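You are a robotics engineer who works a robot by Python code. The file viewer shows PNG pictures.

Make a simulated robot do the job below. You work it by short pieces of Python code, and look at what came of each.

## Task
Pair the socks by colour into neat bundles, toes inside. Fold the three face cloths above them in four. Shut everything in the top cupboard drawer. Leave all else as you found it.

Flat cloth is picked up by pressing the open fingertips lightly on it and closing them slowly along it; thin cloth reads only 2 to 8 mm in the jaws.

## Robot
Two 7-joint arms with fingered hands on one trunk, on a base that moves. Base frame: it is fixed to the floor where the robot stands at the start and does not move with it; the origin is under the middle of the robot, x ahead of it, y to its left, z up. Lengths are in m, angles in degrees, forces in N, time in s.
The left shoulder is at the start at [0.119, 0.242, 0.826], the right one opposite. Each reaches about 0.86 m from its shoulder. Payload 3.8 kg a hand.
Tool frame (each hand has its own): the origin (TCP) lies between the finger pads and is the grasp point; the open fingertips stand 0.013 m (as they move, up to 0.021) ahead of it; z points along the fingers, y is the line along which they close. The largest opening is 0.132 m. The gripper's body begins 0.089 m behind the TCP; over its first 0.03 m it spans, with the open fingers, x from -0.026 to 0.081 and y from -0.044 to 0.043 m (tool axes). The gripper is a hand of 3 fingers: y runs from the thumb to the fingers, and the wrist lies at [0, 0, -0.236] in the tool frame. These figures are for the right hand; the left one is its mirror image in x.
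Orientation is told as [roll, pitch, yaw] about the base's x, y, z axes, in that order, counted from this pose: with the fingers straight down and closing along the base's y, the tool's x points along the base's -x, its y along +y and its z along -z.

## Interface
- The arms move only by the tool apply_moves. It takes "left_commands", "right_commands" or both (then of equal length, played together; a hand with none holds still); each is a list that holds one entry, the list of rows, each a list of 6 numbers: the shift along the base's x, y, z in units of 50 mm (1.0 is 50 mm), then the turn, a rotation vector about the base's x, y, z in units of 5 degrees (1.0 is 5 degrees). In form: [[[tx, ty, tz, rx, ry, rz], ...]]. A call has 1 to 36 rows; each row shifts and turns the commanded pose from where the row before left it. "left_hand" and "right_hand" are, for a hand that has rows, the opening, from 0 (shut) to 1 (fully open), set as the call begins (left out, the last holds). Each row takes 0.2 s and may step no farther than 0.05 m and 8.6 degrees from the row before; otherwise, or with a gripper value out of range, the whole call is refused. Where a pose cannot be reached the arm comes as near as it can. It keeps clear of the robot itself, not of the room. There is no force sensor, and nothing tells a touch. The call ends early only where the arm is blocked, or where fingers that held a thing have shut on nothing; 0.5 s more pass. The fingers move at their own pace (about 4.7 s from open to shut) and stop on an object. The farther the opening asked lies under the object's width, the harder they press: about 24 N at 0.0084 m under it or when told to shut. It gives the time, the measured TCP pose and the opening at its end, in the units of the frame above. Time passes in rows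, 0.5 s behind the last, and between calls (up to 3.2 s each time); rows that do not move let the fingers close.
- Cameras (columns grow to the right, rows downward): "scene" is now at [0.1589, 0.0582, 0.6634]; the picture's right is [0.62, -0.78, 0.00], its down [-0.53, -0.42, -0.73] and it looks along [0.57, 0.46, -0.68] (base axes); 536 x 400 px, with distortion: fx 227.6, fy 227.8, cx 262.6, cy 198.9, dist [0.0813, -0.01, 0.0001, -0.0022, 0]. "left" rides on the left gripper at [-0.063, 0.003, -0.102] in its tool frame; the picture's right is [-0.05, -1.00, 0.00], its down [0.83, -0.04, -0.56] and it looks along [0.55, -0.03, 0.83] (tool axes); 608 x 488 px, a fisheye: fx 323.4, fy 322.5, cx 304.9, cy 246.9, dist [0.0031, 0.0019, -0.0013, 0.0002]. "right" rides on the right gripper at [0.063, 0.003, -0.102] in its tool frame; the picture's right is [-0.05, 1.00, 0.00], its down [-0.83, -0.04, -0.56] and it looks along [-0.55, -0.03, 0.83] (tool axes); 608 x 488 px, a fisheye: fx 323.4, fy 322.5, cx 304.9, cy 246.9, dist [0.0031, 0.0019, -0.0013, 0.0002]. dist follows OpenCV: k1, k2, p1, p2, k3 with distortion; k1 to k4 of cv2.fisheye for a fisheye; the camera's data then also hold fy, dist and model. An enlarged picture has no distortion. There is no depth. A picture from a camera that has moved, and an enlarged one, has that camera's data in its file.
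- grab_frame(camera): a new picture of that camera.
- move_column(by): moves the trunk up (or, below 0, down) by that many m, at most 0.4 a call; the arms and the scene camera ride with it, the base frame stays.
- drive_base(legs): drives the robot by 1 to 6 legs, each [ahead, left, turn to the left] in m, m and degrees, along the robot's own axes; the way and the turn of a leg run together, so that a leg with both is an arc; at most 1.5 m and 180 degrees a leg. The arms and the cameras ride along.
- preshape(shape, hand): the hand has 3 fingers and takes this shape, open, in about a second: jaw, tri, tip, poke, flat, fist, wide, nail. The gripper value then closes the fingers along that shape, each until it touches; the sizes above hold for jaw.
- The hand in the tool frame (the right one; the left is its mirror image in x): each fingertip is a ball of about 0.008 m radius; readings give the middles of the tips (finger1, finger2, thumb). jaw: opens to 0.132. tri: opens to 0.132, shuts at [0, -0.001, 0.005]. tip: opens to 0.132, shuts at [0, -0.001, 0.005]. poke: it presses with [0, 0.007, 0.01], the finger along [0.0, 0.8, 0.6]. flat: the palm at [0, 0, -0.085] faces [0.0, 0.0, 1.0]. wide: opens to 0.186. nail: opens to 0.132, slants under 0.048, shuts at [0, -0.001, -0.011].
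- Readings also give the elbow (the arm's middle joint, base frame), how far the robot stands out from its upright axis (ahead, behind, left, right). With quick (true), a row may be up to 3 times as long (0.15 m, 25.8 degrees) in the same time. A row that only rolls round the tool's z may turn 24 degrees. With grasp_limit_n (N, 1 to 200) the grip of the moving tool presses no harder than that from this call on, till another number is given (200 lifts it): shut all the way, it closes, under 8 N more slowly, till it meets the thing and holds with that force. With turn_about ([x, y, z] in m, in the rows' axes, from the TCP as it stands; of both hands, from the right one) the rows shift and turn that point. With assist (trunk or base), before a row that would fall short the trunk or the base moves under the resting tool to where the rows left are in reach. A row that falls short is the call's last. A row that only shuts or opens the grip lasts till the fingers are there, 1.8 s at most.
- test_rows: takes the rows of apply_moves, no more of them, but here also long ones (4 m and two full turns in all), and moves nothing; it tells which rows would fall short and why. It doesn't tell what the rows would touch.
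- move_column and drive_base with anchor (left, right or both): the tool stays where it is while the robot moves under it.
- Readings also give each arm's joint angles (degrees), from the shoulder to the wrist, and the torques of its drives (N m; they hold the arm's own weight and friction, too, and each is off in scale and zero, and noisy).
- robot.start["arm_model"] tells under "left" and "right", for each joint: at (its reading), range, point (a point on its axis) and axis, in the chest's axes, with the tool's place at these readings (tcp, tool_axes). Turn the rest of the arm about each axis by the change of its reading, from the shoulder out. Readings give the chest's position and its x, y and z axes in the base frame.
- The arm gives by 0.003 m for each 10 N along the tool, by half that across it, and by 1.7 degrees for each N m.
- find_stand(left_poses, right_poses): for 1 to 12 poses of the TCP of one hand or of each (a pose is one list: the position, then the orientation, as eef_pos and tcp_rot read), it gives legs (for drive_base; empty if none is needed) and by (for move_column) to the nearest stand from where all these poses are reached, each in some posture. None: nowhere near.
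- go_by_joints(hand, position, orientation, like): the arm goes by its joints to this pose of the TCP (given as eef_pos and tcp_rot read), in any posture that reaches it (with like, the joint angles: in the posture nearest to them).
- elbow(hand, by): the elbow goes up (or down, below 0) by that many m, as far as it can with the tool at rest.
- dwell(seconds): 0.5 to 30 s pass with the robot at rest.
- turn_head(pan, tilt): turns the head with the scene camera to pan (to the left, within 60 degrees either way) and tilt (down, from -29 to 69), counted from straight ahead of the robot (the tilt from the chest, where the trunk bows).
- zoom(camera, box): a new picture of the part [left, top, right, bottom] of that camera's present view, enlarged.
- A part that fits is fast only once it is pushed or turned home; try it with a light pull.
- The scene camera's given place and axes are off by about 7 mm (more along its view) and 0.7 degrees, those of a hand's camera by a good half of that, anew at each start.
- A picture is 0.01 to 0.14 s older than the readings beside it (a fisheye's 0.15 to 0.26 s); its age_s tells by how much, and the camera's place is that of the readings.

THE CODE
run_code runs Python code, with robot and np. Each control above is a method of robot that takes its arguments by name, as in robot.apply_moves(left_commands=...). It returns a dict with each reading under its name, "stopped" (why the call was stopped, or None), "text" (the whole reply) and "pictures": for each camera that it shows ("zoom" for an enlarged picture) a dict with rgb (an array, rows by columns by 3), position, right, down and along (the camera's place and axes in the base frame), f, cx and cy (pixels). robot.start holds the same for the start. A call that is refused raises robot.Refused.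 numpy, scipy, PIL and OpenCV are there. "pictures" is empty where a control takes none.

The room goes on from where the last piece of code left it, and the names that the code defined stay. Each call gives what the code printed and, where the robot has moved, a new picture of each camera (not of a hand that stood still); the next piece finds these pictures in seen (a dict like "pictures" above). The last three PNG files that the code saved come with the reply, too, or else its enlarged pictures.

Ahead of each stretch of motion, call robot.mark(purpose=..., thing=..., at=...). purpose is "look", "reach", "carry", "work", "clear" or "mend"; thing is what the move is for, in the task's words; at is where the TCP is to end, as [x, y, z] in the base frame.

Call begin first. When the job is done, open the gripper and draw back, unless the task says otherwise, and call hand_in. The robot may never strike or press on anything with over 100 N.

Request:
begin()

```text
The code runs in /workdir/runs/start0.
clock: 0.0
left_eef_pos: [0.4321, 0.3078, 0.9887]
left_tcp_rot: [-0.3, -0.1, 0.6]
left_opening: 0.1318
left_shape: jaw
left_fingertips: [[-0.012, 0.0744, 0.0051], [0.0118, 0.0732, 0.0045], [0.0002, -0.0746, 0.0039]]
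left_joint angles: [37.7, 143.0, 36.2, 80.7, -40.3, 115.3, -57.3]
left_joint torques: [6.1, 7.96, 3.23, -2.94, 0.0, -0.02, 0.01]
left_elbow: [0.202, 0.4301, 1.0762]
right_eef_pos: [0.5056, -0.0332, 0.5582]
right_tcp_rot: [-0.4, -0.1, -0.4]
right_opening: 0.1318
right_shape: jaw
right_fingertips: [[0.0122, 0.0746, 0.0044], [-0.0118, 0.0748, 0.0049], [0.0009, -0.0748, 0.0042]]
right_joint angles: [106.9, 43.4, -59.4, 105.9, 75.1, -101.1, -7.2]
right_joint torques: [9.06, 5.34, 4.97, 0.94, 0.0, -0.04, -0.52]
right_elbow: [0.4381, -0.3191, 0.747]
trunk travel left (down, up): [-0.142, 0.34]
robot x, y, heading: [0.0018, 0.0012, 0.1]
stands out: [0.55, 0.3, 0.51, 0.38]
chest position: [0.0926, 0.0, 0.8446]
chest axes: [[0.7446, 0.0, -0.6675], [0.0, 1.0, 0.0], [0.6675, 0.0, 0.7446]]
head pan, tilt: [38.7, 42.8]
at 0 s; pictures: scene, right, left
```

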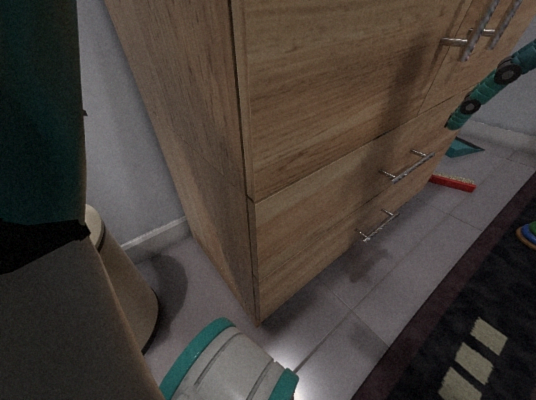

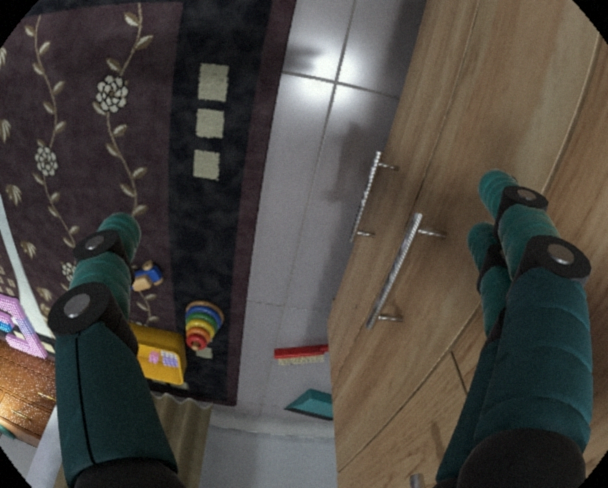

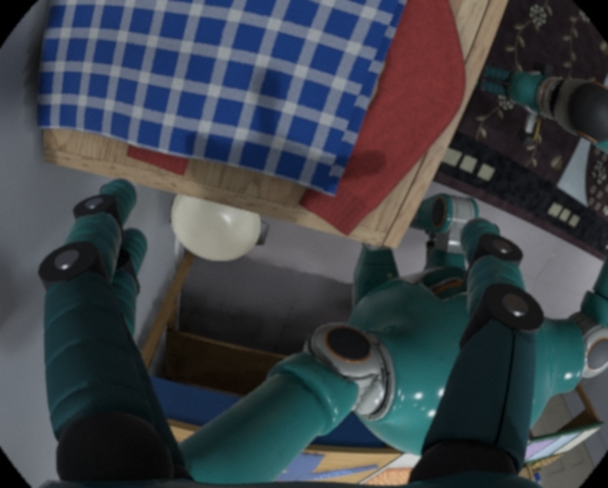

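```python
import json
def show(d,ind=0):
    for k,v in d.items():
        if isinstance(v,dict):
            print(' '*ind+k+':'); show(v,ind+2)
        elif isinstance(v,np.ndarray) and v.ndim==3: print(' '*ind+k,v.shape)
        else: print(' '*ind+k,':',v)
show(robot.start)
print([m for m in dir(robot) if not m.startswith('_')])
import os; print(os.listdir('.'))
```

```text
stopped : None
text : clock: 0.0
left_eef_pos: [0.4321, 0.3078, 0.9887]
left_tcp_rot: [-0.3, -0.1, 0.6]
left_opening: 0.1318
left_shape: jaw
left_fingertips: [[-0.012, 0.0744, 0.0051], [0.0118, 0.0732, 0.0045], [0.0002, -0.0746, 0.0039]]
left_joint angles: [37.7, 143.0, 36.2, 80.7, -40.3, 115.3, -57.3]
left_joint torques: [6.1, 7.96, 3.23, -2.94, 0.0, -0.02, 0.01]
left_elbow: [0.202, 0.4301, 1.0762]
right_eef_pos: [0.5056, -0.0332, 0.5582]
right_tcp_rot: [-0.4, -0.1, -0.4]
right_opening: 0.1318
right_shape: jaw
right_fingertips: [[0.0122, 0.0746, 0.0044], [-0.0118, 0.0748, 0.0049], [0.0009, -0.0748, 0.0042]]
right_joint angles: [106.9, 43.4, -59.4, 105.9, 75.1, -101.1, -7.2]
right_joint torques: [9.06, 5.34, 4.97, 0.94, 0.0, -0.04, -0.52]
right_elbow: [0.4381, -0.3191, 0.747]
trunk travel left (down, up): [-0.142, 0.34]
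robot x, y, heading: [0.0018, 0.0012, 0.1]
stands out: [0.55, 0.3, 0.51, 0.38]
chest position: [0.0926, 0.0, 0.8446]
chest axes: [[0.7446, 0.0, -0.6675], [0.0, 1.0, 0.0], [0.6675, 0.0, 0.7446]]
head pan, tilt: [38.7, 42.8]
clock : 0.0
left_eef_pos : [0.4321, 0.3078, 0.9887]
left_tcp_rot : [-0.3, -0.1, 0.6]
left_opening : 0.1318
left_shape : jaw
left_fingertips : [[-0.012, 0.0744, 0.0051], [0.0118, 0.0732, 0.0045], [0.0002, -0.0746, 0.0039]]
left_joint angles : [37.7, 143.0, 36.2, 80.7, -40.3, 115.3, -57.3]
left_joint torques : [6.1, 7.96, 3.23, -2.94, 0.0, -0.02, 0.01]
left_elbow : [0.202, 0.4301, 1.0762]
right_eef_pos : [0.5056, -0.0332, 0.5582]
right_tcp_rot : [-0.4, -0.1, -0.4]
right_opening : 0.1318
right_shape : jaw
right_fingertips : [[0.0122, 0.0746, 0.0044], [-0.0118, 0.0748, 0.0049], [0.0009, -0.0748, 0.0042]]
right_joint angles : [106.9, 43.4, -59.4, 105.9, 75.1, -101.1, -7.2]
right_joint torques : [9.06, 5.34, 4.97, 0.94, 0.0, -0.04, -0.52]
right_elbow : [0.4381, -0.3191, 0.747]
trunk travel left (down, up) : [-0.142, 0.34]
robot x, y, heading : [0.0018, 0.0012, 0.1]
stands out : [0.55, 0.3, 0.51, 0.38]
chest position : [0.0926, 0.0, 0.8446]
chest axes : [[0.7446, 0.0, -0.6675], [0.0, 1.0, 0.0], [0.6675, 0.0, 0.7446]]
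head pan, tilt : [38.7, 42.8]
pictures:
  scene:
    position : [0.1589 0.0582 0.6634]
    right : [ 0.6249 -0.7807  0.    ]
    down : [-0.53   -0.4242 -0.7342]
    along : [ 0.5732  0.4588 -0.6789]
    f : 227.6
    cx : 262.6
    cy : 198.9
    fy : 227.8
    dist : [ 0.0813 -0.01    0.0001 -0.0022  0.    ]
    model : radial
    age_s : 0.053
    rgb (400, 536, 3)
  right:
    position : [ 0.4428 -0.0289  0.6596]
    right : [ 0.0591  0.9982 -0.007 ]
    down : [ 0.83   -0.0452  0.556 ]
    along : [ 0.5547 -0.0387 -0.8312]
    f : 323.4
    cx : 304.9
    cy : 246.9
    fy : 322.5
    dist : [ 0.0031  0.0019 -0.0013  0.0002]
    model : fisheye
    age_s : 0.181
    rgb (488, 608, 3)
  left:
    position : [0.495  0.3117 1.0903]
    right : [ 0.0632 -0.998   0.0048]
    down : [-0.8299 -0.0498  0.5557]
    along : [-0.5543 -0.0391 -0.8314]
    f : 323.4
    cx : 304.9
    cy : 246.9
    fy : 322.5
    dist : [ 0.0031  0.0019 -0.0013  0.0002]
    model : fisheye
    age_s : 0.211
    rgb (488, 608, 3)
arm_model:
  left:
    at : [37.74, 143.05, 36.23, 80.68, -40.26, 115.32, -57.33]
    range : [[-66.0, 170.0], [-23.0, 147.0], [-147.0, 147.0], [2.0, 144.0], [-164.0, 164.0], [-115.0, 115.0], [-172.0, 172.0]]
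    point : [[0.02, 0.1739, 0.0], [0.0325, 0.2416, 0.0041], [-0.0022, 0.3033, 0.07], [-0.0729, 0.4297, 0.2456], [-0.0581, 0.4057, 0.3412], [-0.001, 0.309, 0.5096], [0.0358, 0.3088, 0.4687]]
    axis : [[0.0, -0.9553, -0.2955], [0.7908, -0.1809, 0.5847], [0.3585, -0.6374, -0.6821], [0.8675, 0.4973, -0.0088], [-0.2822, 0.4776, -0.832], [0.3973, 0.8476, 0.3517], [-0.6686, 0.0048, 0.7436]]
    slides : [False, False, False, False, False, False, False]
    tcp : [0.157, 0.3079, 0.3339]
    tool_axes : [[-0.7436, -0.0108, -0.6685], [-0.0048, 0.9999, -0.0108], [0.6686, -0.0048, -0.7436]]
  right:
    at : [106.86, 43.39, -59.44, 105.9, 75.11, -101.08, -7.19]
    range : [[-66.0, 170.0], [-23.0, 147.0], [-147.0, 147.0], [2.0, 144.0], [-164.0, 164.0], [-115.0, 115.0], [-172.0, 172.0]]
    point : [[0.02, -0.1739, 0.0], [0.0395, -0.2351, 0.0251], [0.1226, -0.2685, 0.0618], [0.3228, -0.3193, 0.1575], [0.3464, -0.2289, 0.1924], [0.3408, -0.0318, 0.2379], [0.3776, -0.0322, 0.1971]]
    axis : [[0.0, -0.9553, 0.2955], [0.2901, -0.2828, -0.9143], [0.8587, -0.3448, 0.3791], [-0.4646, -0.2115, 0.8599], [-0.0273, 0.974, 0.2248], [0.736, -0.1326, 0.6638], [0.669, -0.0071, -0.7432]]
    slides : [False, False, False, False, False, False, False]
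    tcp : [0.499, -0.0335, 0.0623]
    tool_axes : [[-0.7432, 0.0075, -0.6691], [0.0103, 1.0, -0.0002], [0.669, -0.0071, -0.7432]]
['Refused', 'start']
['now.json', '.link', '.new', '.mark', '.shown', 'printed.txt', 'pics']
at 0 s; pictures: none, as the robot has not moved
```

```python
import cv2
from PIL import Image, ImageDraw
from scipy.spatial.transform import Rotation as Rot
np.set_printoptions(precision=4,suppress=True)
def KD(p):
    K=np.array([[p['f'],0,p['cx']],[0,p.get('fy',p['f']),p['cy']],[0,0,1.]])
    return K,np.array(p.get('dist',[0,0,0,0,0]) if p.get('dist') is not None else [0,0,0,0,0],float)
def CR(p): return np.array([p['right'],p['down'],p['along']],float).T
def ray(p,uv):
    K,D=KD(p); uv=np.array(uv,float).reshape(-1,1,2)
    if p.get('model')=='fisheye':
        x=(uv[:,0,0]-K[0,2])/K[0,0]; y=(uv[:,0,1]-K[1,2])/K[1,1]
        td=np.hypot(x,y)+1e-12; t=td.copy()
        for i in range(10): t=td/(1+D[0]*t**2+D[1]*t**4+D[2]*t**6+D[3]*t**8)
        d=np.c_[np.sin(t)*x/td,np.sin(t)*y/td,np.cos(t)]
    else:
        n=cv2.undistortPointsIter(uv,K,D,None,None,(3,50,1e-8))[:,0]
        d=np.c_[n,np.ones(len(n))]
    d=d@CR(p).T
    return d/np.linalg.norm(d,axis=1,keepdims=True)
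def onz(p,uv,z):
    d=ray(p,uv); o=np.array(p['position'])
    r=o+d*((z-o[2])/d[:,2])[:,None]
    return r
def onplane(p,uv,pt,n):
    d=ray(p,uv); o=np.array(p['position']); n=np.array(n,float)
    return o+d*(((np.array(pt)-o)@n)/(d@n))[:,None]
def proj(p,P):
    K,D=KD(p); c=(np.array(P,float).reshape(-1,3)-np.array(p['position']))@CR(p)
    if p.get('model')=='fisheye':
        r=np.hypot(c[:,0],c[:,1])+1e-12; t=np.arctan2(r,c[:,2])
        td=t*(1+D[0]*t**2+D[1]*t**4+D[2]*t**6+D[3]*t**8)
        return np.c_[K[0,0]*td*c[:,0]/r+K[0,2],K[1,1]*td*c[:,1]/r+K[1,2]]
    x=c[:,0]/c[:,2]; y=c[:,1]/c[:,2]; r2=x*x+y*y
    D=np.r_[D,np.zeros(5)][:5]
    k=1+D[0]*r2+D[1]*r2**2+D[4]*r2**3
    xd=x*k+2*D[2]*x*y+D[3]*(r2+2*x*x); yd=y*k+D[2]*(r2+2*y*y)+2*D[3]*x*y
    out=np.c_[K[0,0]*xd+K[0,2],K[1,1]*yd+K[1,2]]
    out[(c[:,2]<=0)|(r2>4)]=-1e4
    return out
def tri(*obs):
    A=np.zeros((3,3)); b=np.zeros(3); L=[]
    for p,uv in obs:
        d=ray(p,uv)[0]; o=np.array(p['position']); M=np.eye(3)-np.outer(d,d); A+=M; b+=M@o; L.append((M,o))
    X=np.linalg.solve(A,b)
    return X,[round(float(np.linalg.norm(M@(X-o))),4) for M,o in L]
def save(p,name,s=2,box=None,gain=1):
    a=p['rgb'] if isinstance(p,dict) else p
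    a=np.clip(a.astype(float)*gain,0,255).astype(np.uint8)
    im=Image.fromarray(a)
    if box: im=im.crop(box)
    im=im.resize((int(im.width*s),int(im.height*s)),Image.BICUBIC); im.save(name)
S0=robot.start['pictures']
print(onz(S0['scene'],[(258,326),(190,235)],0))
print(tri((S0['scene'],(431,156)),(S0['right'],(370,326))))
print(tri((S0['scene'],(391,181)),(S0['right'],(418,214))))
print(tri((S0['scene'],(362,242)),(S0['right'],(379,152))))
print(tri((S0['scene'],(398,213)),(S0['right'],(353,240))))
for z in (.7,.75,.8,.85,.9): print(z,onz(S0['left'],[(397,248),(44,160),(505,0)],z))
save(S0['scene'],'a.png',2,gain=1.5); save(S0['left'],'b.png',2); save(S0['right'],'c.png',2)
```

```text
[[0.3263 0.2073 0.    ]
 [0.4039 0.5916 0.    ]]
(array([0.7893, 0.0436, 0.3534]), [0.0028, 0.0028])
(array([0.6012, 0.0819, 0.3737]), [0.0046, 0.0046])
(array([0.5927, 0.0785, 0.1844]), [0.0057, 0.0057])
(array([0.7501, 0.0392, 0.188 ]), [0.0058, 0.0058])
0.7 [[0.2411 0.1555 0.7   ]
 [0.3729 0.7081 0.7   ]
 [0.6193 0.0683 0.7   ]]
0.75 [[0.2736 0.1755 0.75  ]
 [0.3886 0.6573 0.75  ]
 [0.6034 0.0995 0.75  ]]
0.8 [[0.3061 0.1955 0.8   ]
 [0.4042 0.6065 0.8   ]
 [0.5874 0.1307 0.8   ]]
0.85 [[0.3387 0.2155 0.85  ]
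 [0.4198 0.5558 0.85  ]
 [0.5715 0.1619 0.85  ]]
0.9 [[0.3712 0.2355 0.9   ]
 [0.4355 0.505  0.9   ]
 [0.5556 0.193  0.9   ]]
at 0 s; pictures: a.png, b.png, c.png
```

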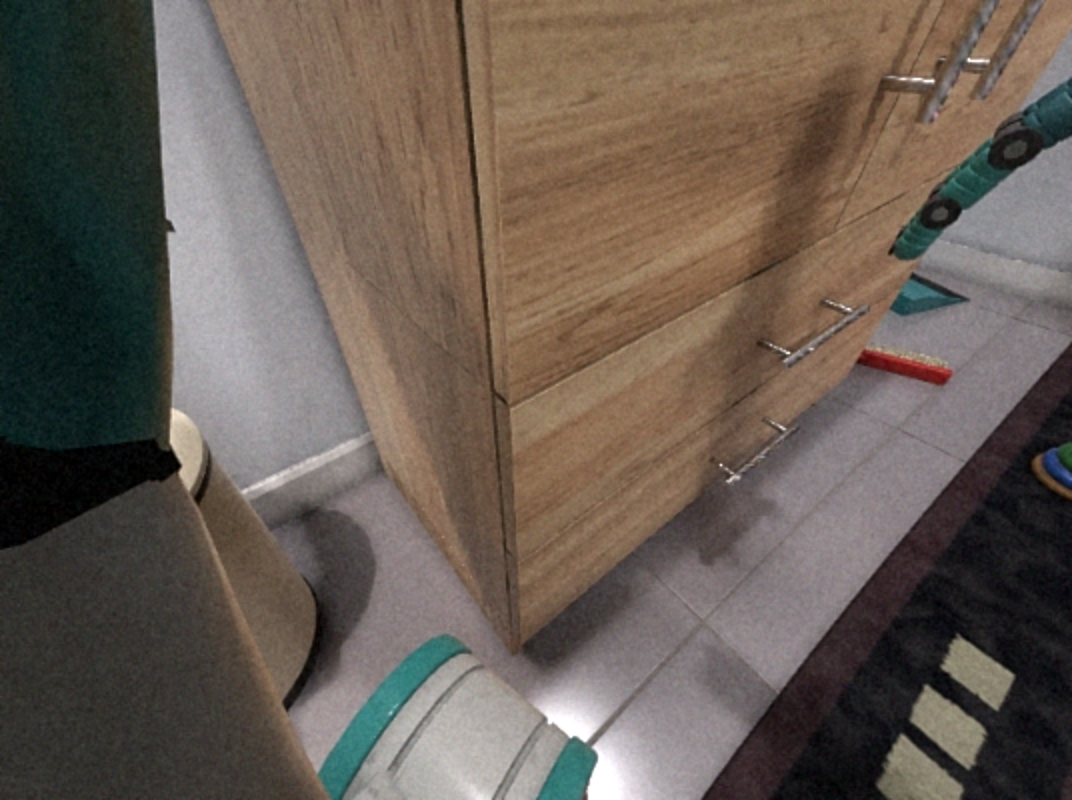

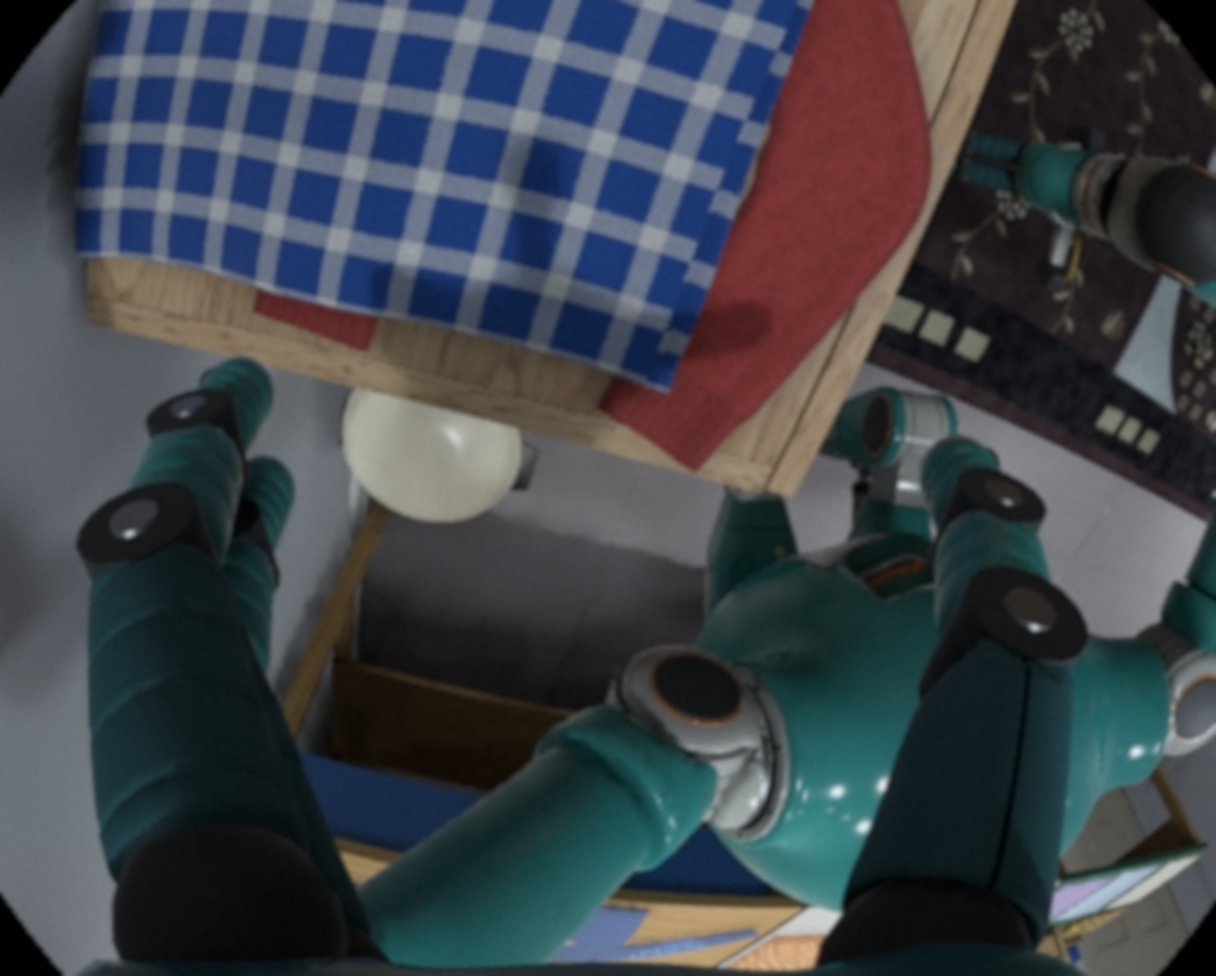

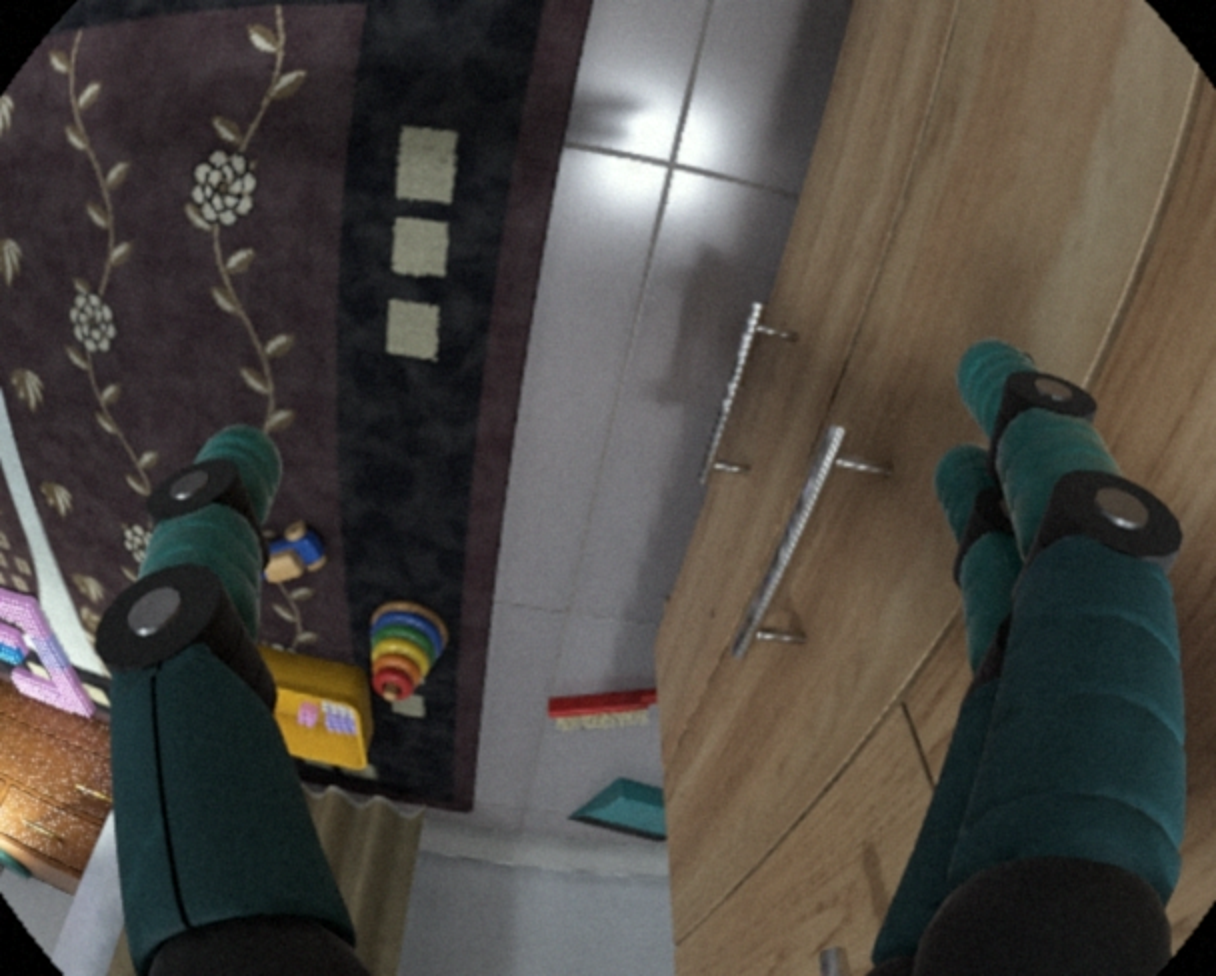

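```python
def brief(r):
    for k in ['stopped','clock','left_eef_pos','left_tcp_rot','left_opening','left_joint angles','left_elbow','right_eef_pos','right_tcp_rot','right_opening','right_joint angles','right_elbow','robot x, y, heading','trunk travel left (down, up)','stands out','chest position','head pan, tilt']:
        if k in r: print(k,r[k])
robot.mark(purpose='look',thing='socks and face cloths on the cupboard',at=[0.432,0.308,1.32])
r=robot.move_column(by=0.34); print(r['text'])
```

```text
clock: 4.7
left_eef_pos: [0.3583, 0.3077, 1.406]
left_tcp_rot: [-0.4, -11.7, 0.7]
left_opening: 0.1318
left_shape: jaw
left_fingertips: [[-0.012, 0.0744, 0.0051], [0.0118, 0.0732, 0.0045], [0.0002, -0.0746, 0.0039]]
left_joint angles: [-14.2, 146.8, 61.3, 64.5, -48.2, 115.2, -63.8]
left_joint torques: [7.88, 4.18, 3.15, -2.65, -0.13, -0.08, 0.06]
left_elbow: [0.0991, 0.401, 1.4459]
right_eef_pos: [0.5056, -0.0336, 0.8951]
right_tcp_rot: [-0.5, 0.1, -0.4]
right_opening: 0.1318
right_shape: jaw
right_fingertips: [[0.0122, 0.0746, 0.0044], [-0.0118, 0.0748, 0.0049], [0.0009, -0.0748, 0.0042]]
right_joint angles: [77.3, 25.4, -58.0, 75.0, 70.9, -96.8, -29.4]
right_joint torques: [11.02, 5.88, 4.66, 1.67, -0.13, -0.12, -0.5]
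right_elbow: [0.334, -0.2751, 1.1081]
trunk travel left (down, up): [-0.482, 0.0]
robot x, y, heading: [0.0019, 0.0012, 0.1]
stands out: [0.56, 0.28, 0.48, 0.35]
chest position: [-0.0175, -0.0, 1.1834]
chest axes: [[0.9926, -0.0001, -0.1218], [0.0001, 1.0, 0.0001], [0.1218, -0.0001, 0.9926]]
head pan, tilt: [38.7, 42.8]
the left hand was carried 0.074 m aside
at 5 s; pictures: scene, right, left
```

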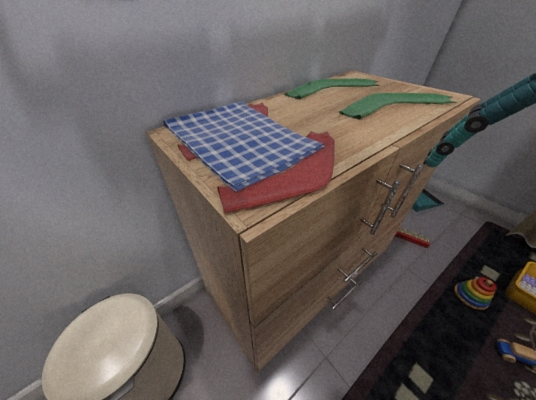

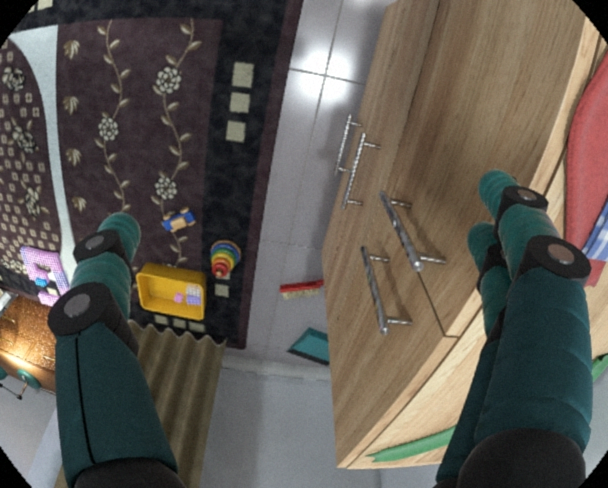

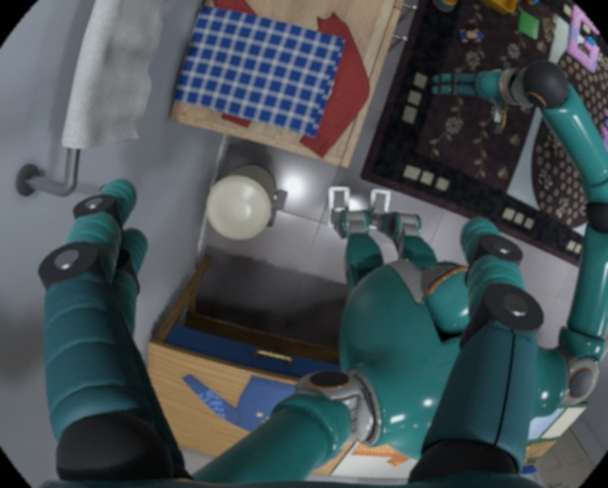

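```python
S1=dict(seen)
z1=robot.zoom(camera='scene',box=[140,80,350,237])['pictures']['zoom']; save(z1,'a.png',2,gain=1.2)
z2=robot.zoom(camera='left',box=[0,0,400,200])['pictures']['zoom']; save(z2,'b.png',2)
print(z1['rgb'].shape,{k:v for k,v in z1.items() if k!='rgb'})
print({k:v for k,v in S1['scene'].items() if k!='rgb'})
robot.mark(purpose='look',thing='face cloths',at=[0.358,0.308,1.406])
r=robot.turn_head(pan=35,tilt=0); brief(r)
```

```text
(396, 536, 3) {'position': array([0.1814, 0.0581, 1.0396]), 'right': array([ 0.6248, -0.7808, -0.0003]), 'down': array([-0.5304, -0.4241, -0.734 ]), 'along': array([ 0.573 ,  0.4588, -0.6791]), 'f': 583.5, 'cx': 310.1, 'cy': 298.1, 'age_s': 0.041}
{'position': array([0.1814, 0.0581, 1.0396]), 'right': array([ 0.6248, -0.7808, -0.0003]), 'down': array([-0.5304, -0.4241, -0.734 ]), 'along': array([ 0.573 ,  0.4588, -0.6791]), 'f': 227.6, 'cx': 262.6, 'cy': 198.9, 'fy': 227.8, 'dist': array([ 0.0813, -0.01  ,  0.0001, -0.0022,  0.    ]), 'model': 'radial', 'age_s': 0.041}
stopped None
clock 6.2
left_eef_pos [0.3567, 0.308, 1.4071]
left_tcp_rot [-0.4, -11.9, 0.8]
left_opening 0.1318
left_joint angles [-14.0, 146.8, 61.3, 64.5, -48.3, 115.3, -63.8]
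left_elbow [0.0981, 0.4011, 1.4459]
right_eef_pos [0.5058, -0.0335, 0.8973]
right_tcp_rot [-0.5, -0.1, -0.4]
right_opening 0.1318
right_joint angles [77.4, 25.5, -58.0, 75.1, 70.9, -96.9, -29.3]
right_elbow [0.3341, -0.2749, 1.109]
robot x, y, heading [0.0018, 0.0012, 0.1]
trunk travel left (down, up) [-0.482, 0.0]
stands out [0.56, 0.28, 0.48, 0.35]
chest position [-0.0179, 0.0002, 1.1835]
head pan, tilt [34.9, -0.1]
at 6 s; pictures: scene, a.png, b.png
```

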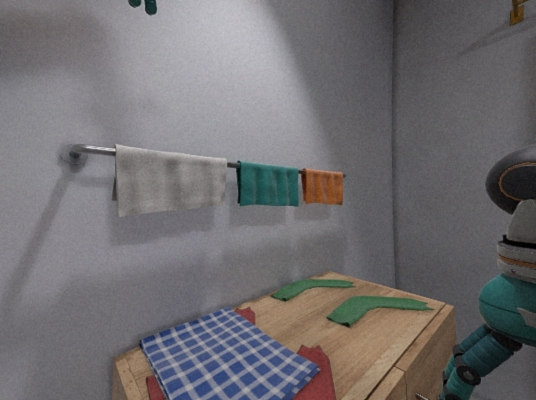

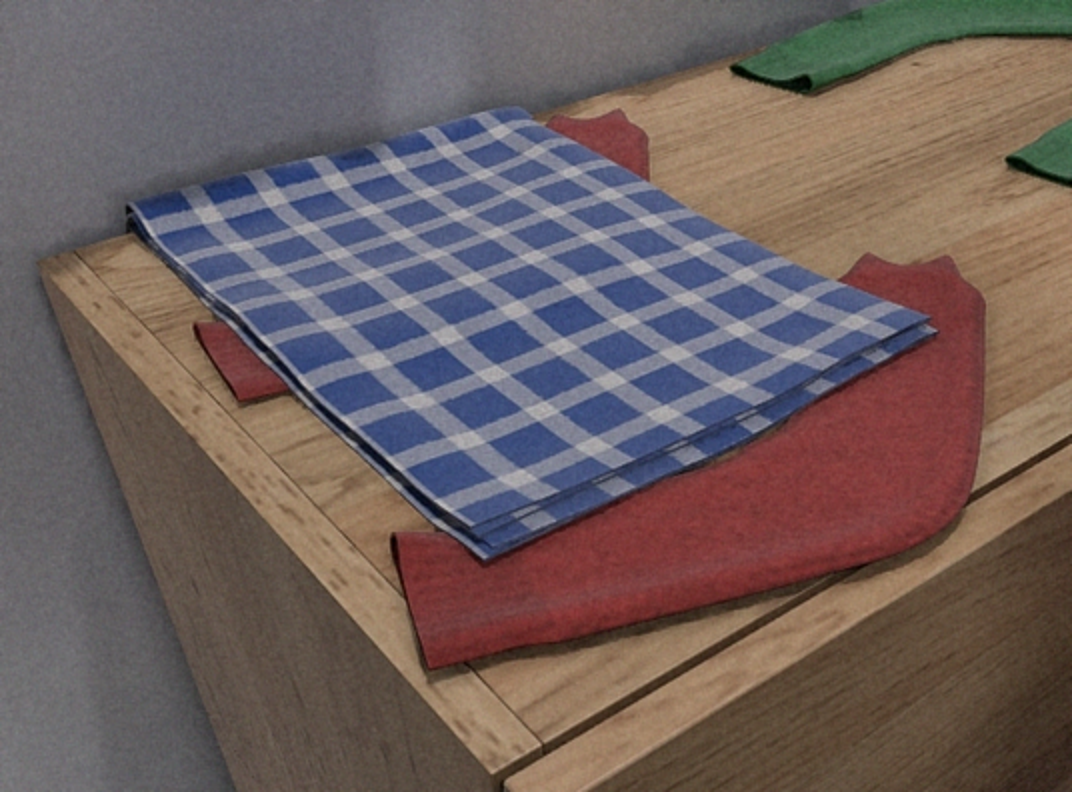

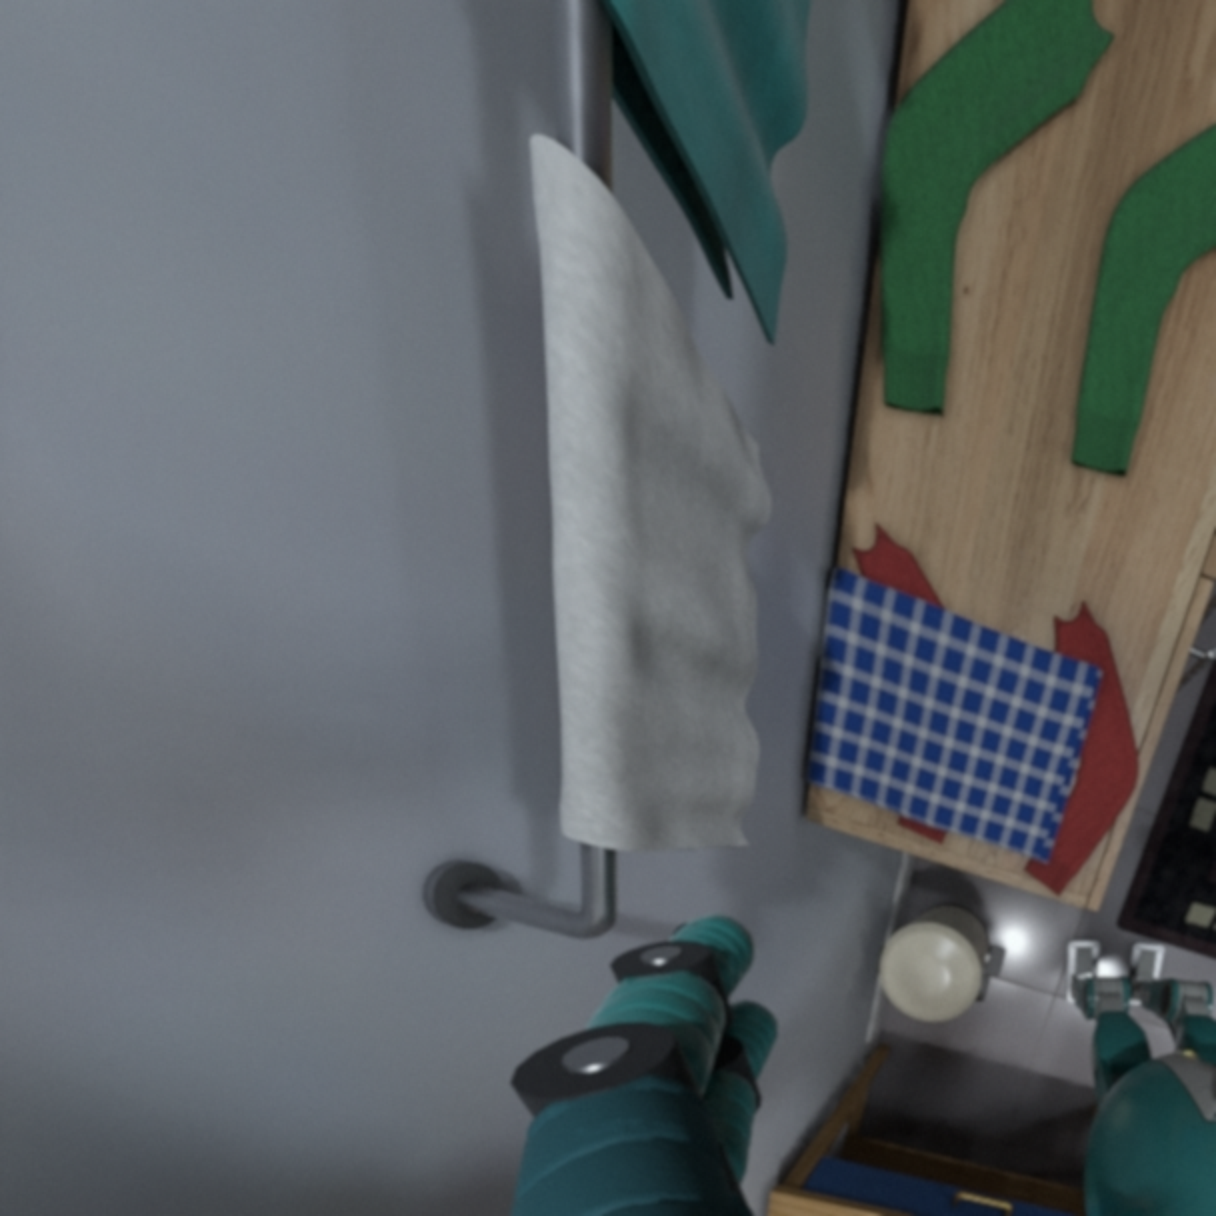

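```python
S2=dict(seen)
z3=robot.zoom(camera='scene',box=[50,110,370,250])['pictures']['zoom']; save(z3,'a.png',2,gain=1.2)
z4=robot.zoom(camera='scene',box=[230,240,480,400])['pictures']['zoom']; save(z4,'b.png',2,gain=1.2)
z5=robot.zoom(camera='left',box=[140,0,440,200])['pictures']['zoom']; save(z5,'c.png',2)
for z in (z3,z4,z5): print(z['rgb'].shape)
```

```text
(396, 536, 3)
(396, 536, 3)
(608, 608, 3)
at 6 s; pictures: a.png, b.png, c.png
```

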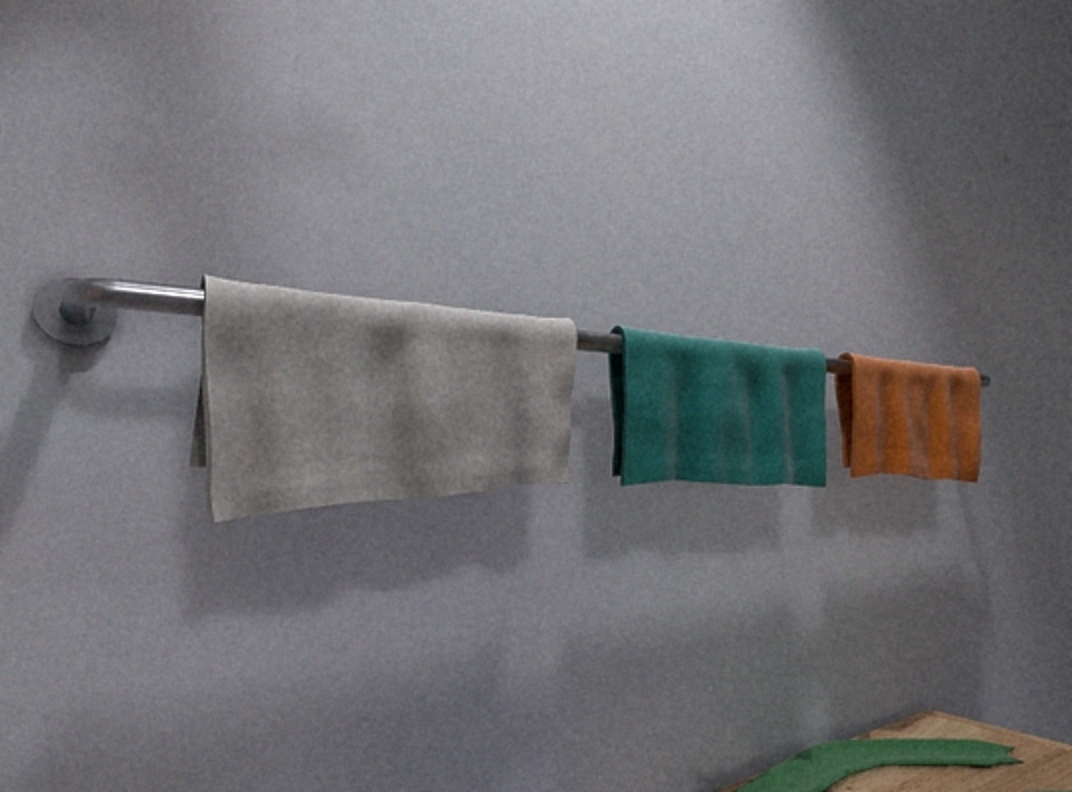

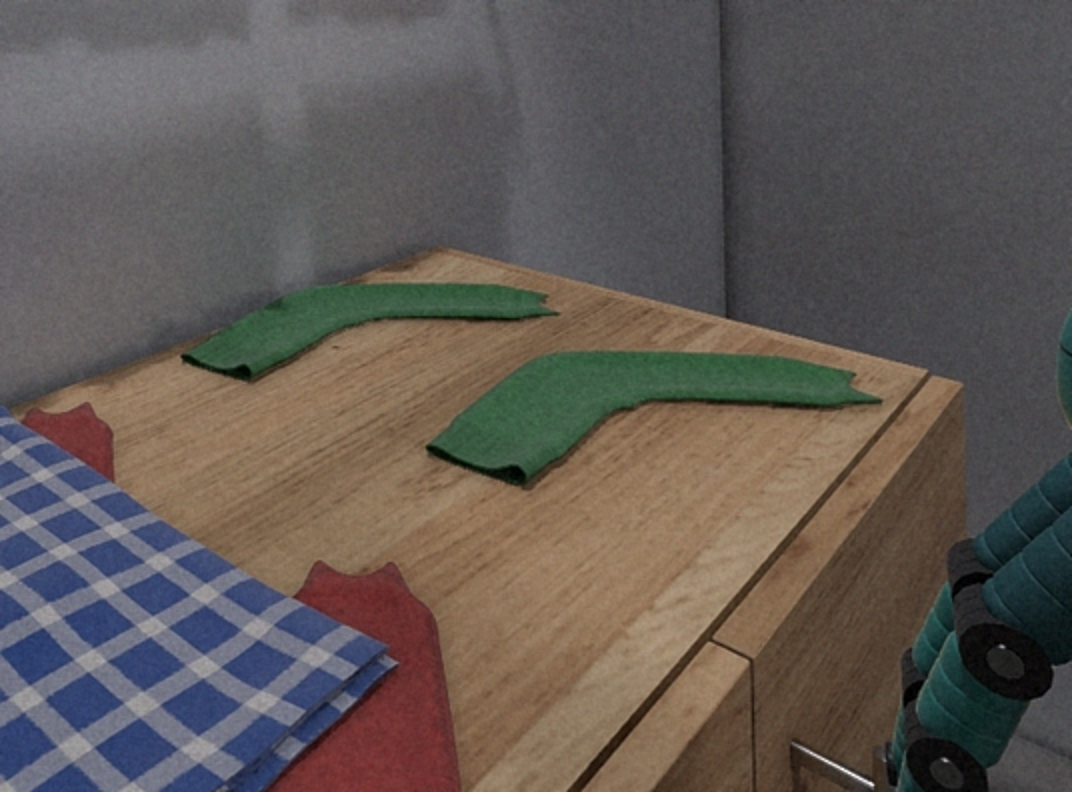

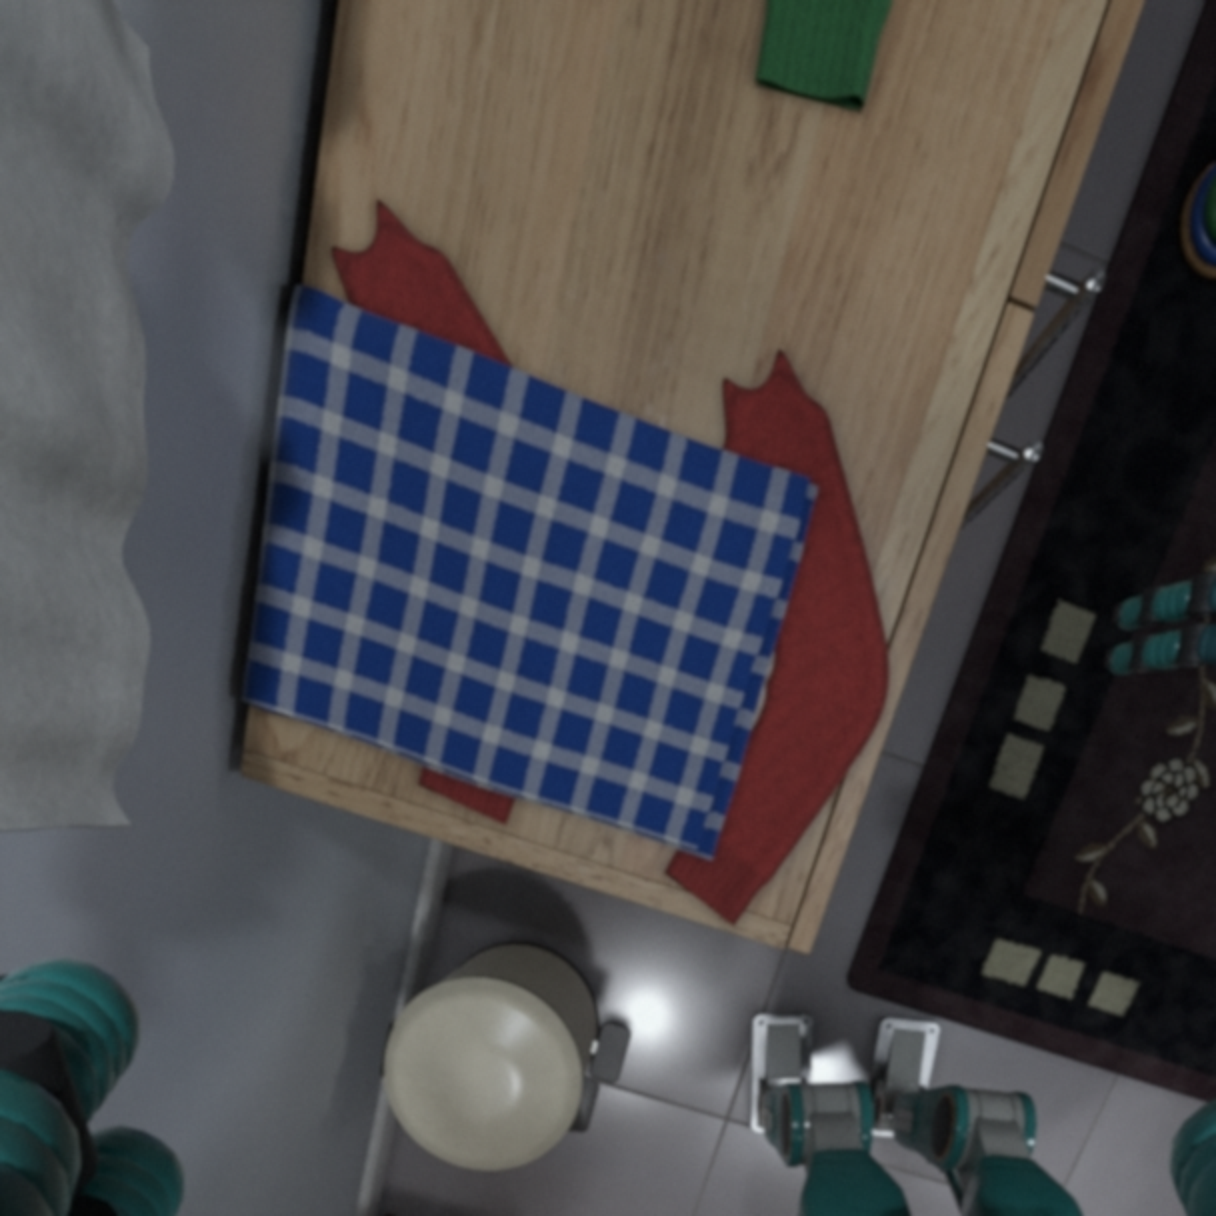

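```python
h=lambda a:np.array(a,float)/2-0.25
print('FL',tri((z5,h((807,953))),(S0['left'],h((793,496))),(S1['scene'],(246,241))))
print('BL',tri((z5,h((240,770))),(S0['left'],h((88,320))),(z1,h((39,261)))))
print('split',tri((z5,h((1033,309))),(z4,h((752,660)))))
print('toe',tri((z5,h((781,349))),(z4,h((392,562)))),tri((z5,h((724,379))),(z4,h((320,560)))))
print('cuff',tri((z5,h((735,924))),(z1,h((429,668))),(S0['left'],h((696,470)))))
print('gcuff',tri((z5,h((862,108))),(z4,h((528,484)))))
print('rail L',tri((z2,h((561,833))),(z3,h((205,275)))))
print('grey low L',tri((z2,h((746,844))),(z3,h((214,521)))))
print('grey top R',tri((z2,h((535,135))),(z3,h((570,318)))))
print('teal low L',tri((z2,h((773,343))),(z3,h((622,486)))),tri((z2,h((731,298))),(z3,h((613,475)))))
print('mount',tri((z2,h((463,893))),(z3,h((72,312)))))
for z in (0.81,0.82,0.83):
    print(z,onz(z4,h([(963,383),(443,248),(752,660)]),z))
```

```text
FL (array([0.3056, 0.1942, 0.796 ]), [0.0052, 0.0018, 0.0068])
BL (array([0.4064, 0.6108, 0.784 ]), [0.0038, 0.0099, 0.0131])
split (array([0.6883, 0.102 , 0.8081]), [0.0062, 0.0062])
toe (array([0.6595, 0.2498, 0.8113]), [0.0074, 0.0074]) (array([0.6447, 0.2817, 0.8083]), [0.0086, 0.0086])
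cuff (array([0.3228, 0.2514, 0.7988]), [0.0039, 0.0077, 0.004])
gcuff (array([0.7685, 0.215 , 0.8108]), [0.0077, 0.0077])
rail L (array([0.3949, 0.5583, 1.2277]), [0.0113, 0.0113])
grey low L (array([0.3887, 0.5337, 1.0872]), [0.0114, 0.0114])
grey top R (array([0.6321, 0.4985, 1.2269]), [0.008, 0.008])
teal low L (array([0.6643, 0.4706, 1.0972]), [0.0057, 0.0057]) (array([0.6749, 0.4888, 1.1056]), [0.0054, 0.0054])
mount (array([0.3571, 0.6409, 1.2106]), [0.0117, 0.0117])
0.81 [[1.0755 0.0026 0.81  ]
 [1.1623 0.3881 0.81  ]
 [0.6907 0.0966 0.81  ]]
0.82 [[1.0467 0.0045 0.82  ]
 [1.1307 0.3774 0.82  ]
 [0.6745 0.0954 0.82  ]]
0.83 [[1.018  0.0063 0.83  ]
 [1.0991 0.3667 0.83  ]
 [0.6583 0.0942 0.83  ]]
at 6 s; pictures: none, as the robot has not moved
```

```python
TH=np.radians(-13.9); O=np.array([0.306,0.194,0.])
def setC():
    global RC
    RC=np.array([[np.cos(TH),-np.sin(TH),0],[np.sin(TH),np.cos(TH),0],[0,0,1]])
setC()
def W(c): return np.array(c,float)@RC.T+O
def C(w): return (np.array(w,float)-O)@RC
def ortho(p,z,ur,vr,res=0.001,grid=0.05,gain=1.0,name=None,pts=None):
    us=np.arange(ur[0],ur[1],res); vs=np.arange(vr[1],vr[0],-res)
    U,V=np.meshgrid(us,vs); P=W(np.c_[U.ravel(),V.ravel(),np.full(U.size,z)])
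    uv=proj(p,P).astype(np.float32)
    im=cv2.remap(p['rgb'],uv[:,0].reshape(U.shape),uv[:,1].reshape(U.shape),cv2.INTER_CUBIC)
    im=np.clip(im.astype(float)*gain,0,255).astype(np.uint8)
    if grid:
        ov=im.copy()
        for u in np.arange(np.ceil(ur[0]/grid-1e-6)*grid,ur[1],grid):
            x=int(round((u-ur[0])/res)); cv2.line(ov,(x,0),(x,im.shape[0]),(255,255,0),1)
        for v in np.arange(np.ceil(vr[0]/grid-1e-6)*grid,vr[1],grid):
            y=int(round((vr[1]-v)/res)); cv2.line(ov,(0,y),(im.shape[1],y),(255,255,0),1)
        im=cv2.addWeighted(im,0.75,ov,0.25,0)
        for u in np.arange(np.ceil(ur[0]/grid-1e-6)*grid,ur[1],grid):
            cv2.putText(im,'%.2f'%u,(int(round((u-ur[0])/res))+2,12),0,0.4,(255,255,255),1)
        for v in np.arange(np.ceil(vr[0]/grid-1e-6)*grid,vr[1],grid):
            cv2.putText(im,'%.2f'%v,(2,int(round((vr[1]-v)/res))-2),0,0.4,(255,255,255),1)
    if pts is not None:
        for q in pts: cv2.drawMarker(im,(int(round((q[0]-ur[0])/res)),int(round((vr[1]-q[1])/res))),(0,255,255),0,10,1)
    if name: Image.fromarray(im).save(name)
    return im
ortho(S1['right'],0,(-0.6,1.6),(-1.5,0.5),0.002,0.2,1.5,'a.png')
ortho(S1['left'],0,(-1.0,1.2),(-1.5,0.5),0.002,0.2,1.5,'b.png')
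a=ortho(S1['left'],0.805,(-0.05,0.85),(-0.05,0.47),0.0008,0.05,1.3)
b=ortho(z2,0.805,(-0.05,0.85),(-0.05,0.47),0.0008,0.05,1.3)
Image.fromarray(np.vstack([a,b])).save('c.png')
print(C([0,0,0]))
```

```text
[-0.2504 -0.2618  0.    ]
at 6 s; pictures: a.png, b.png, c.png
```

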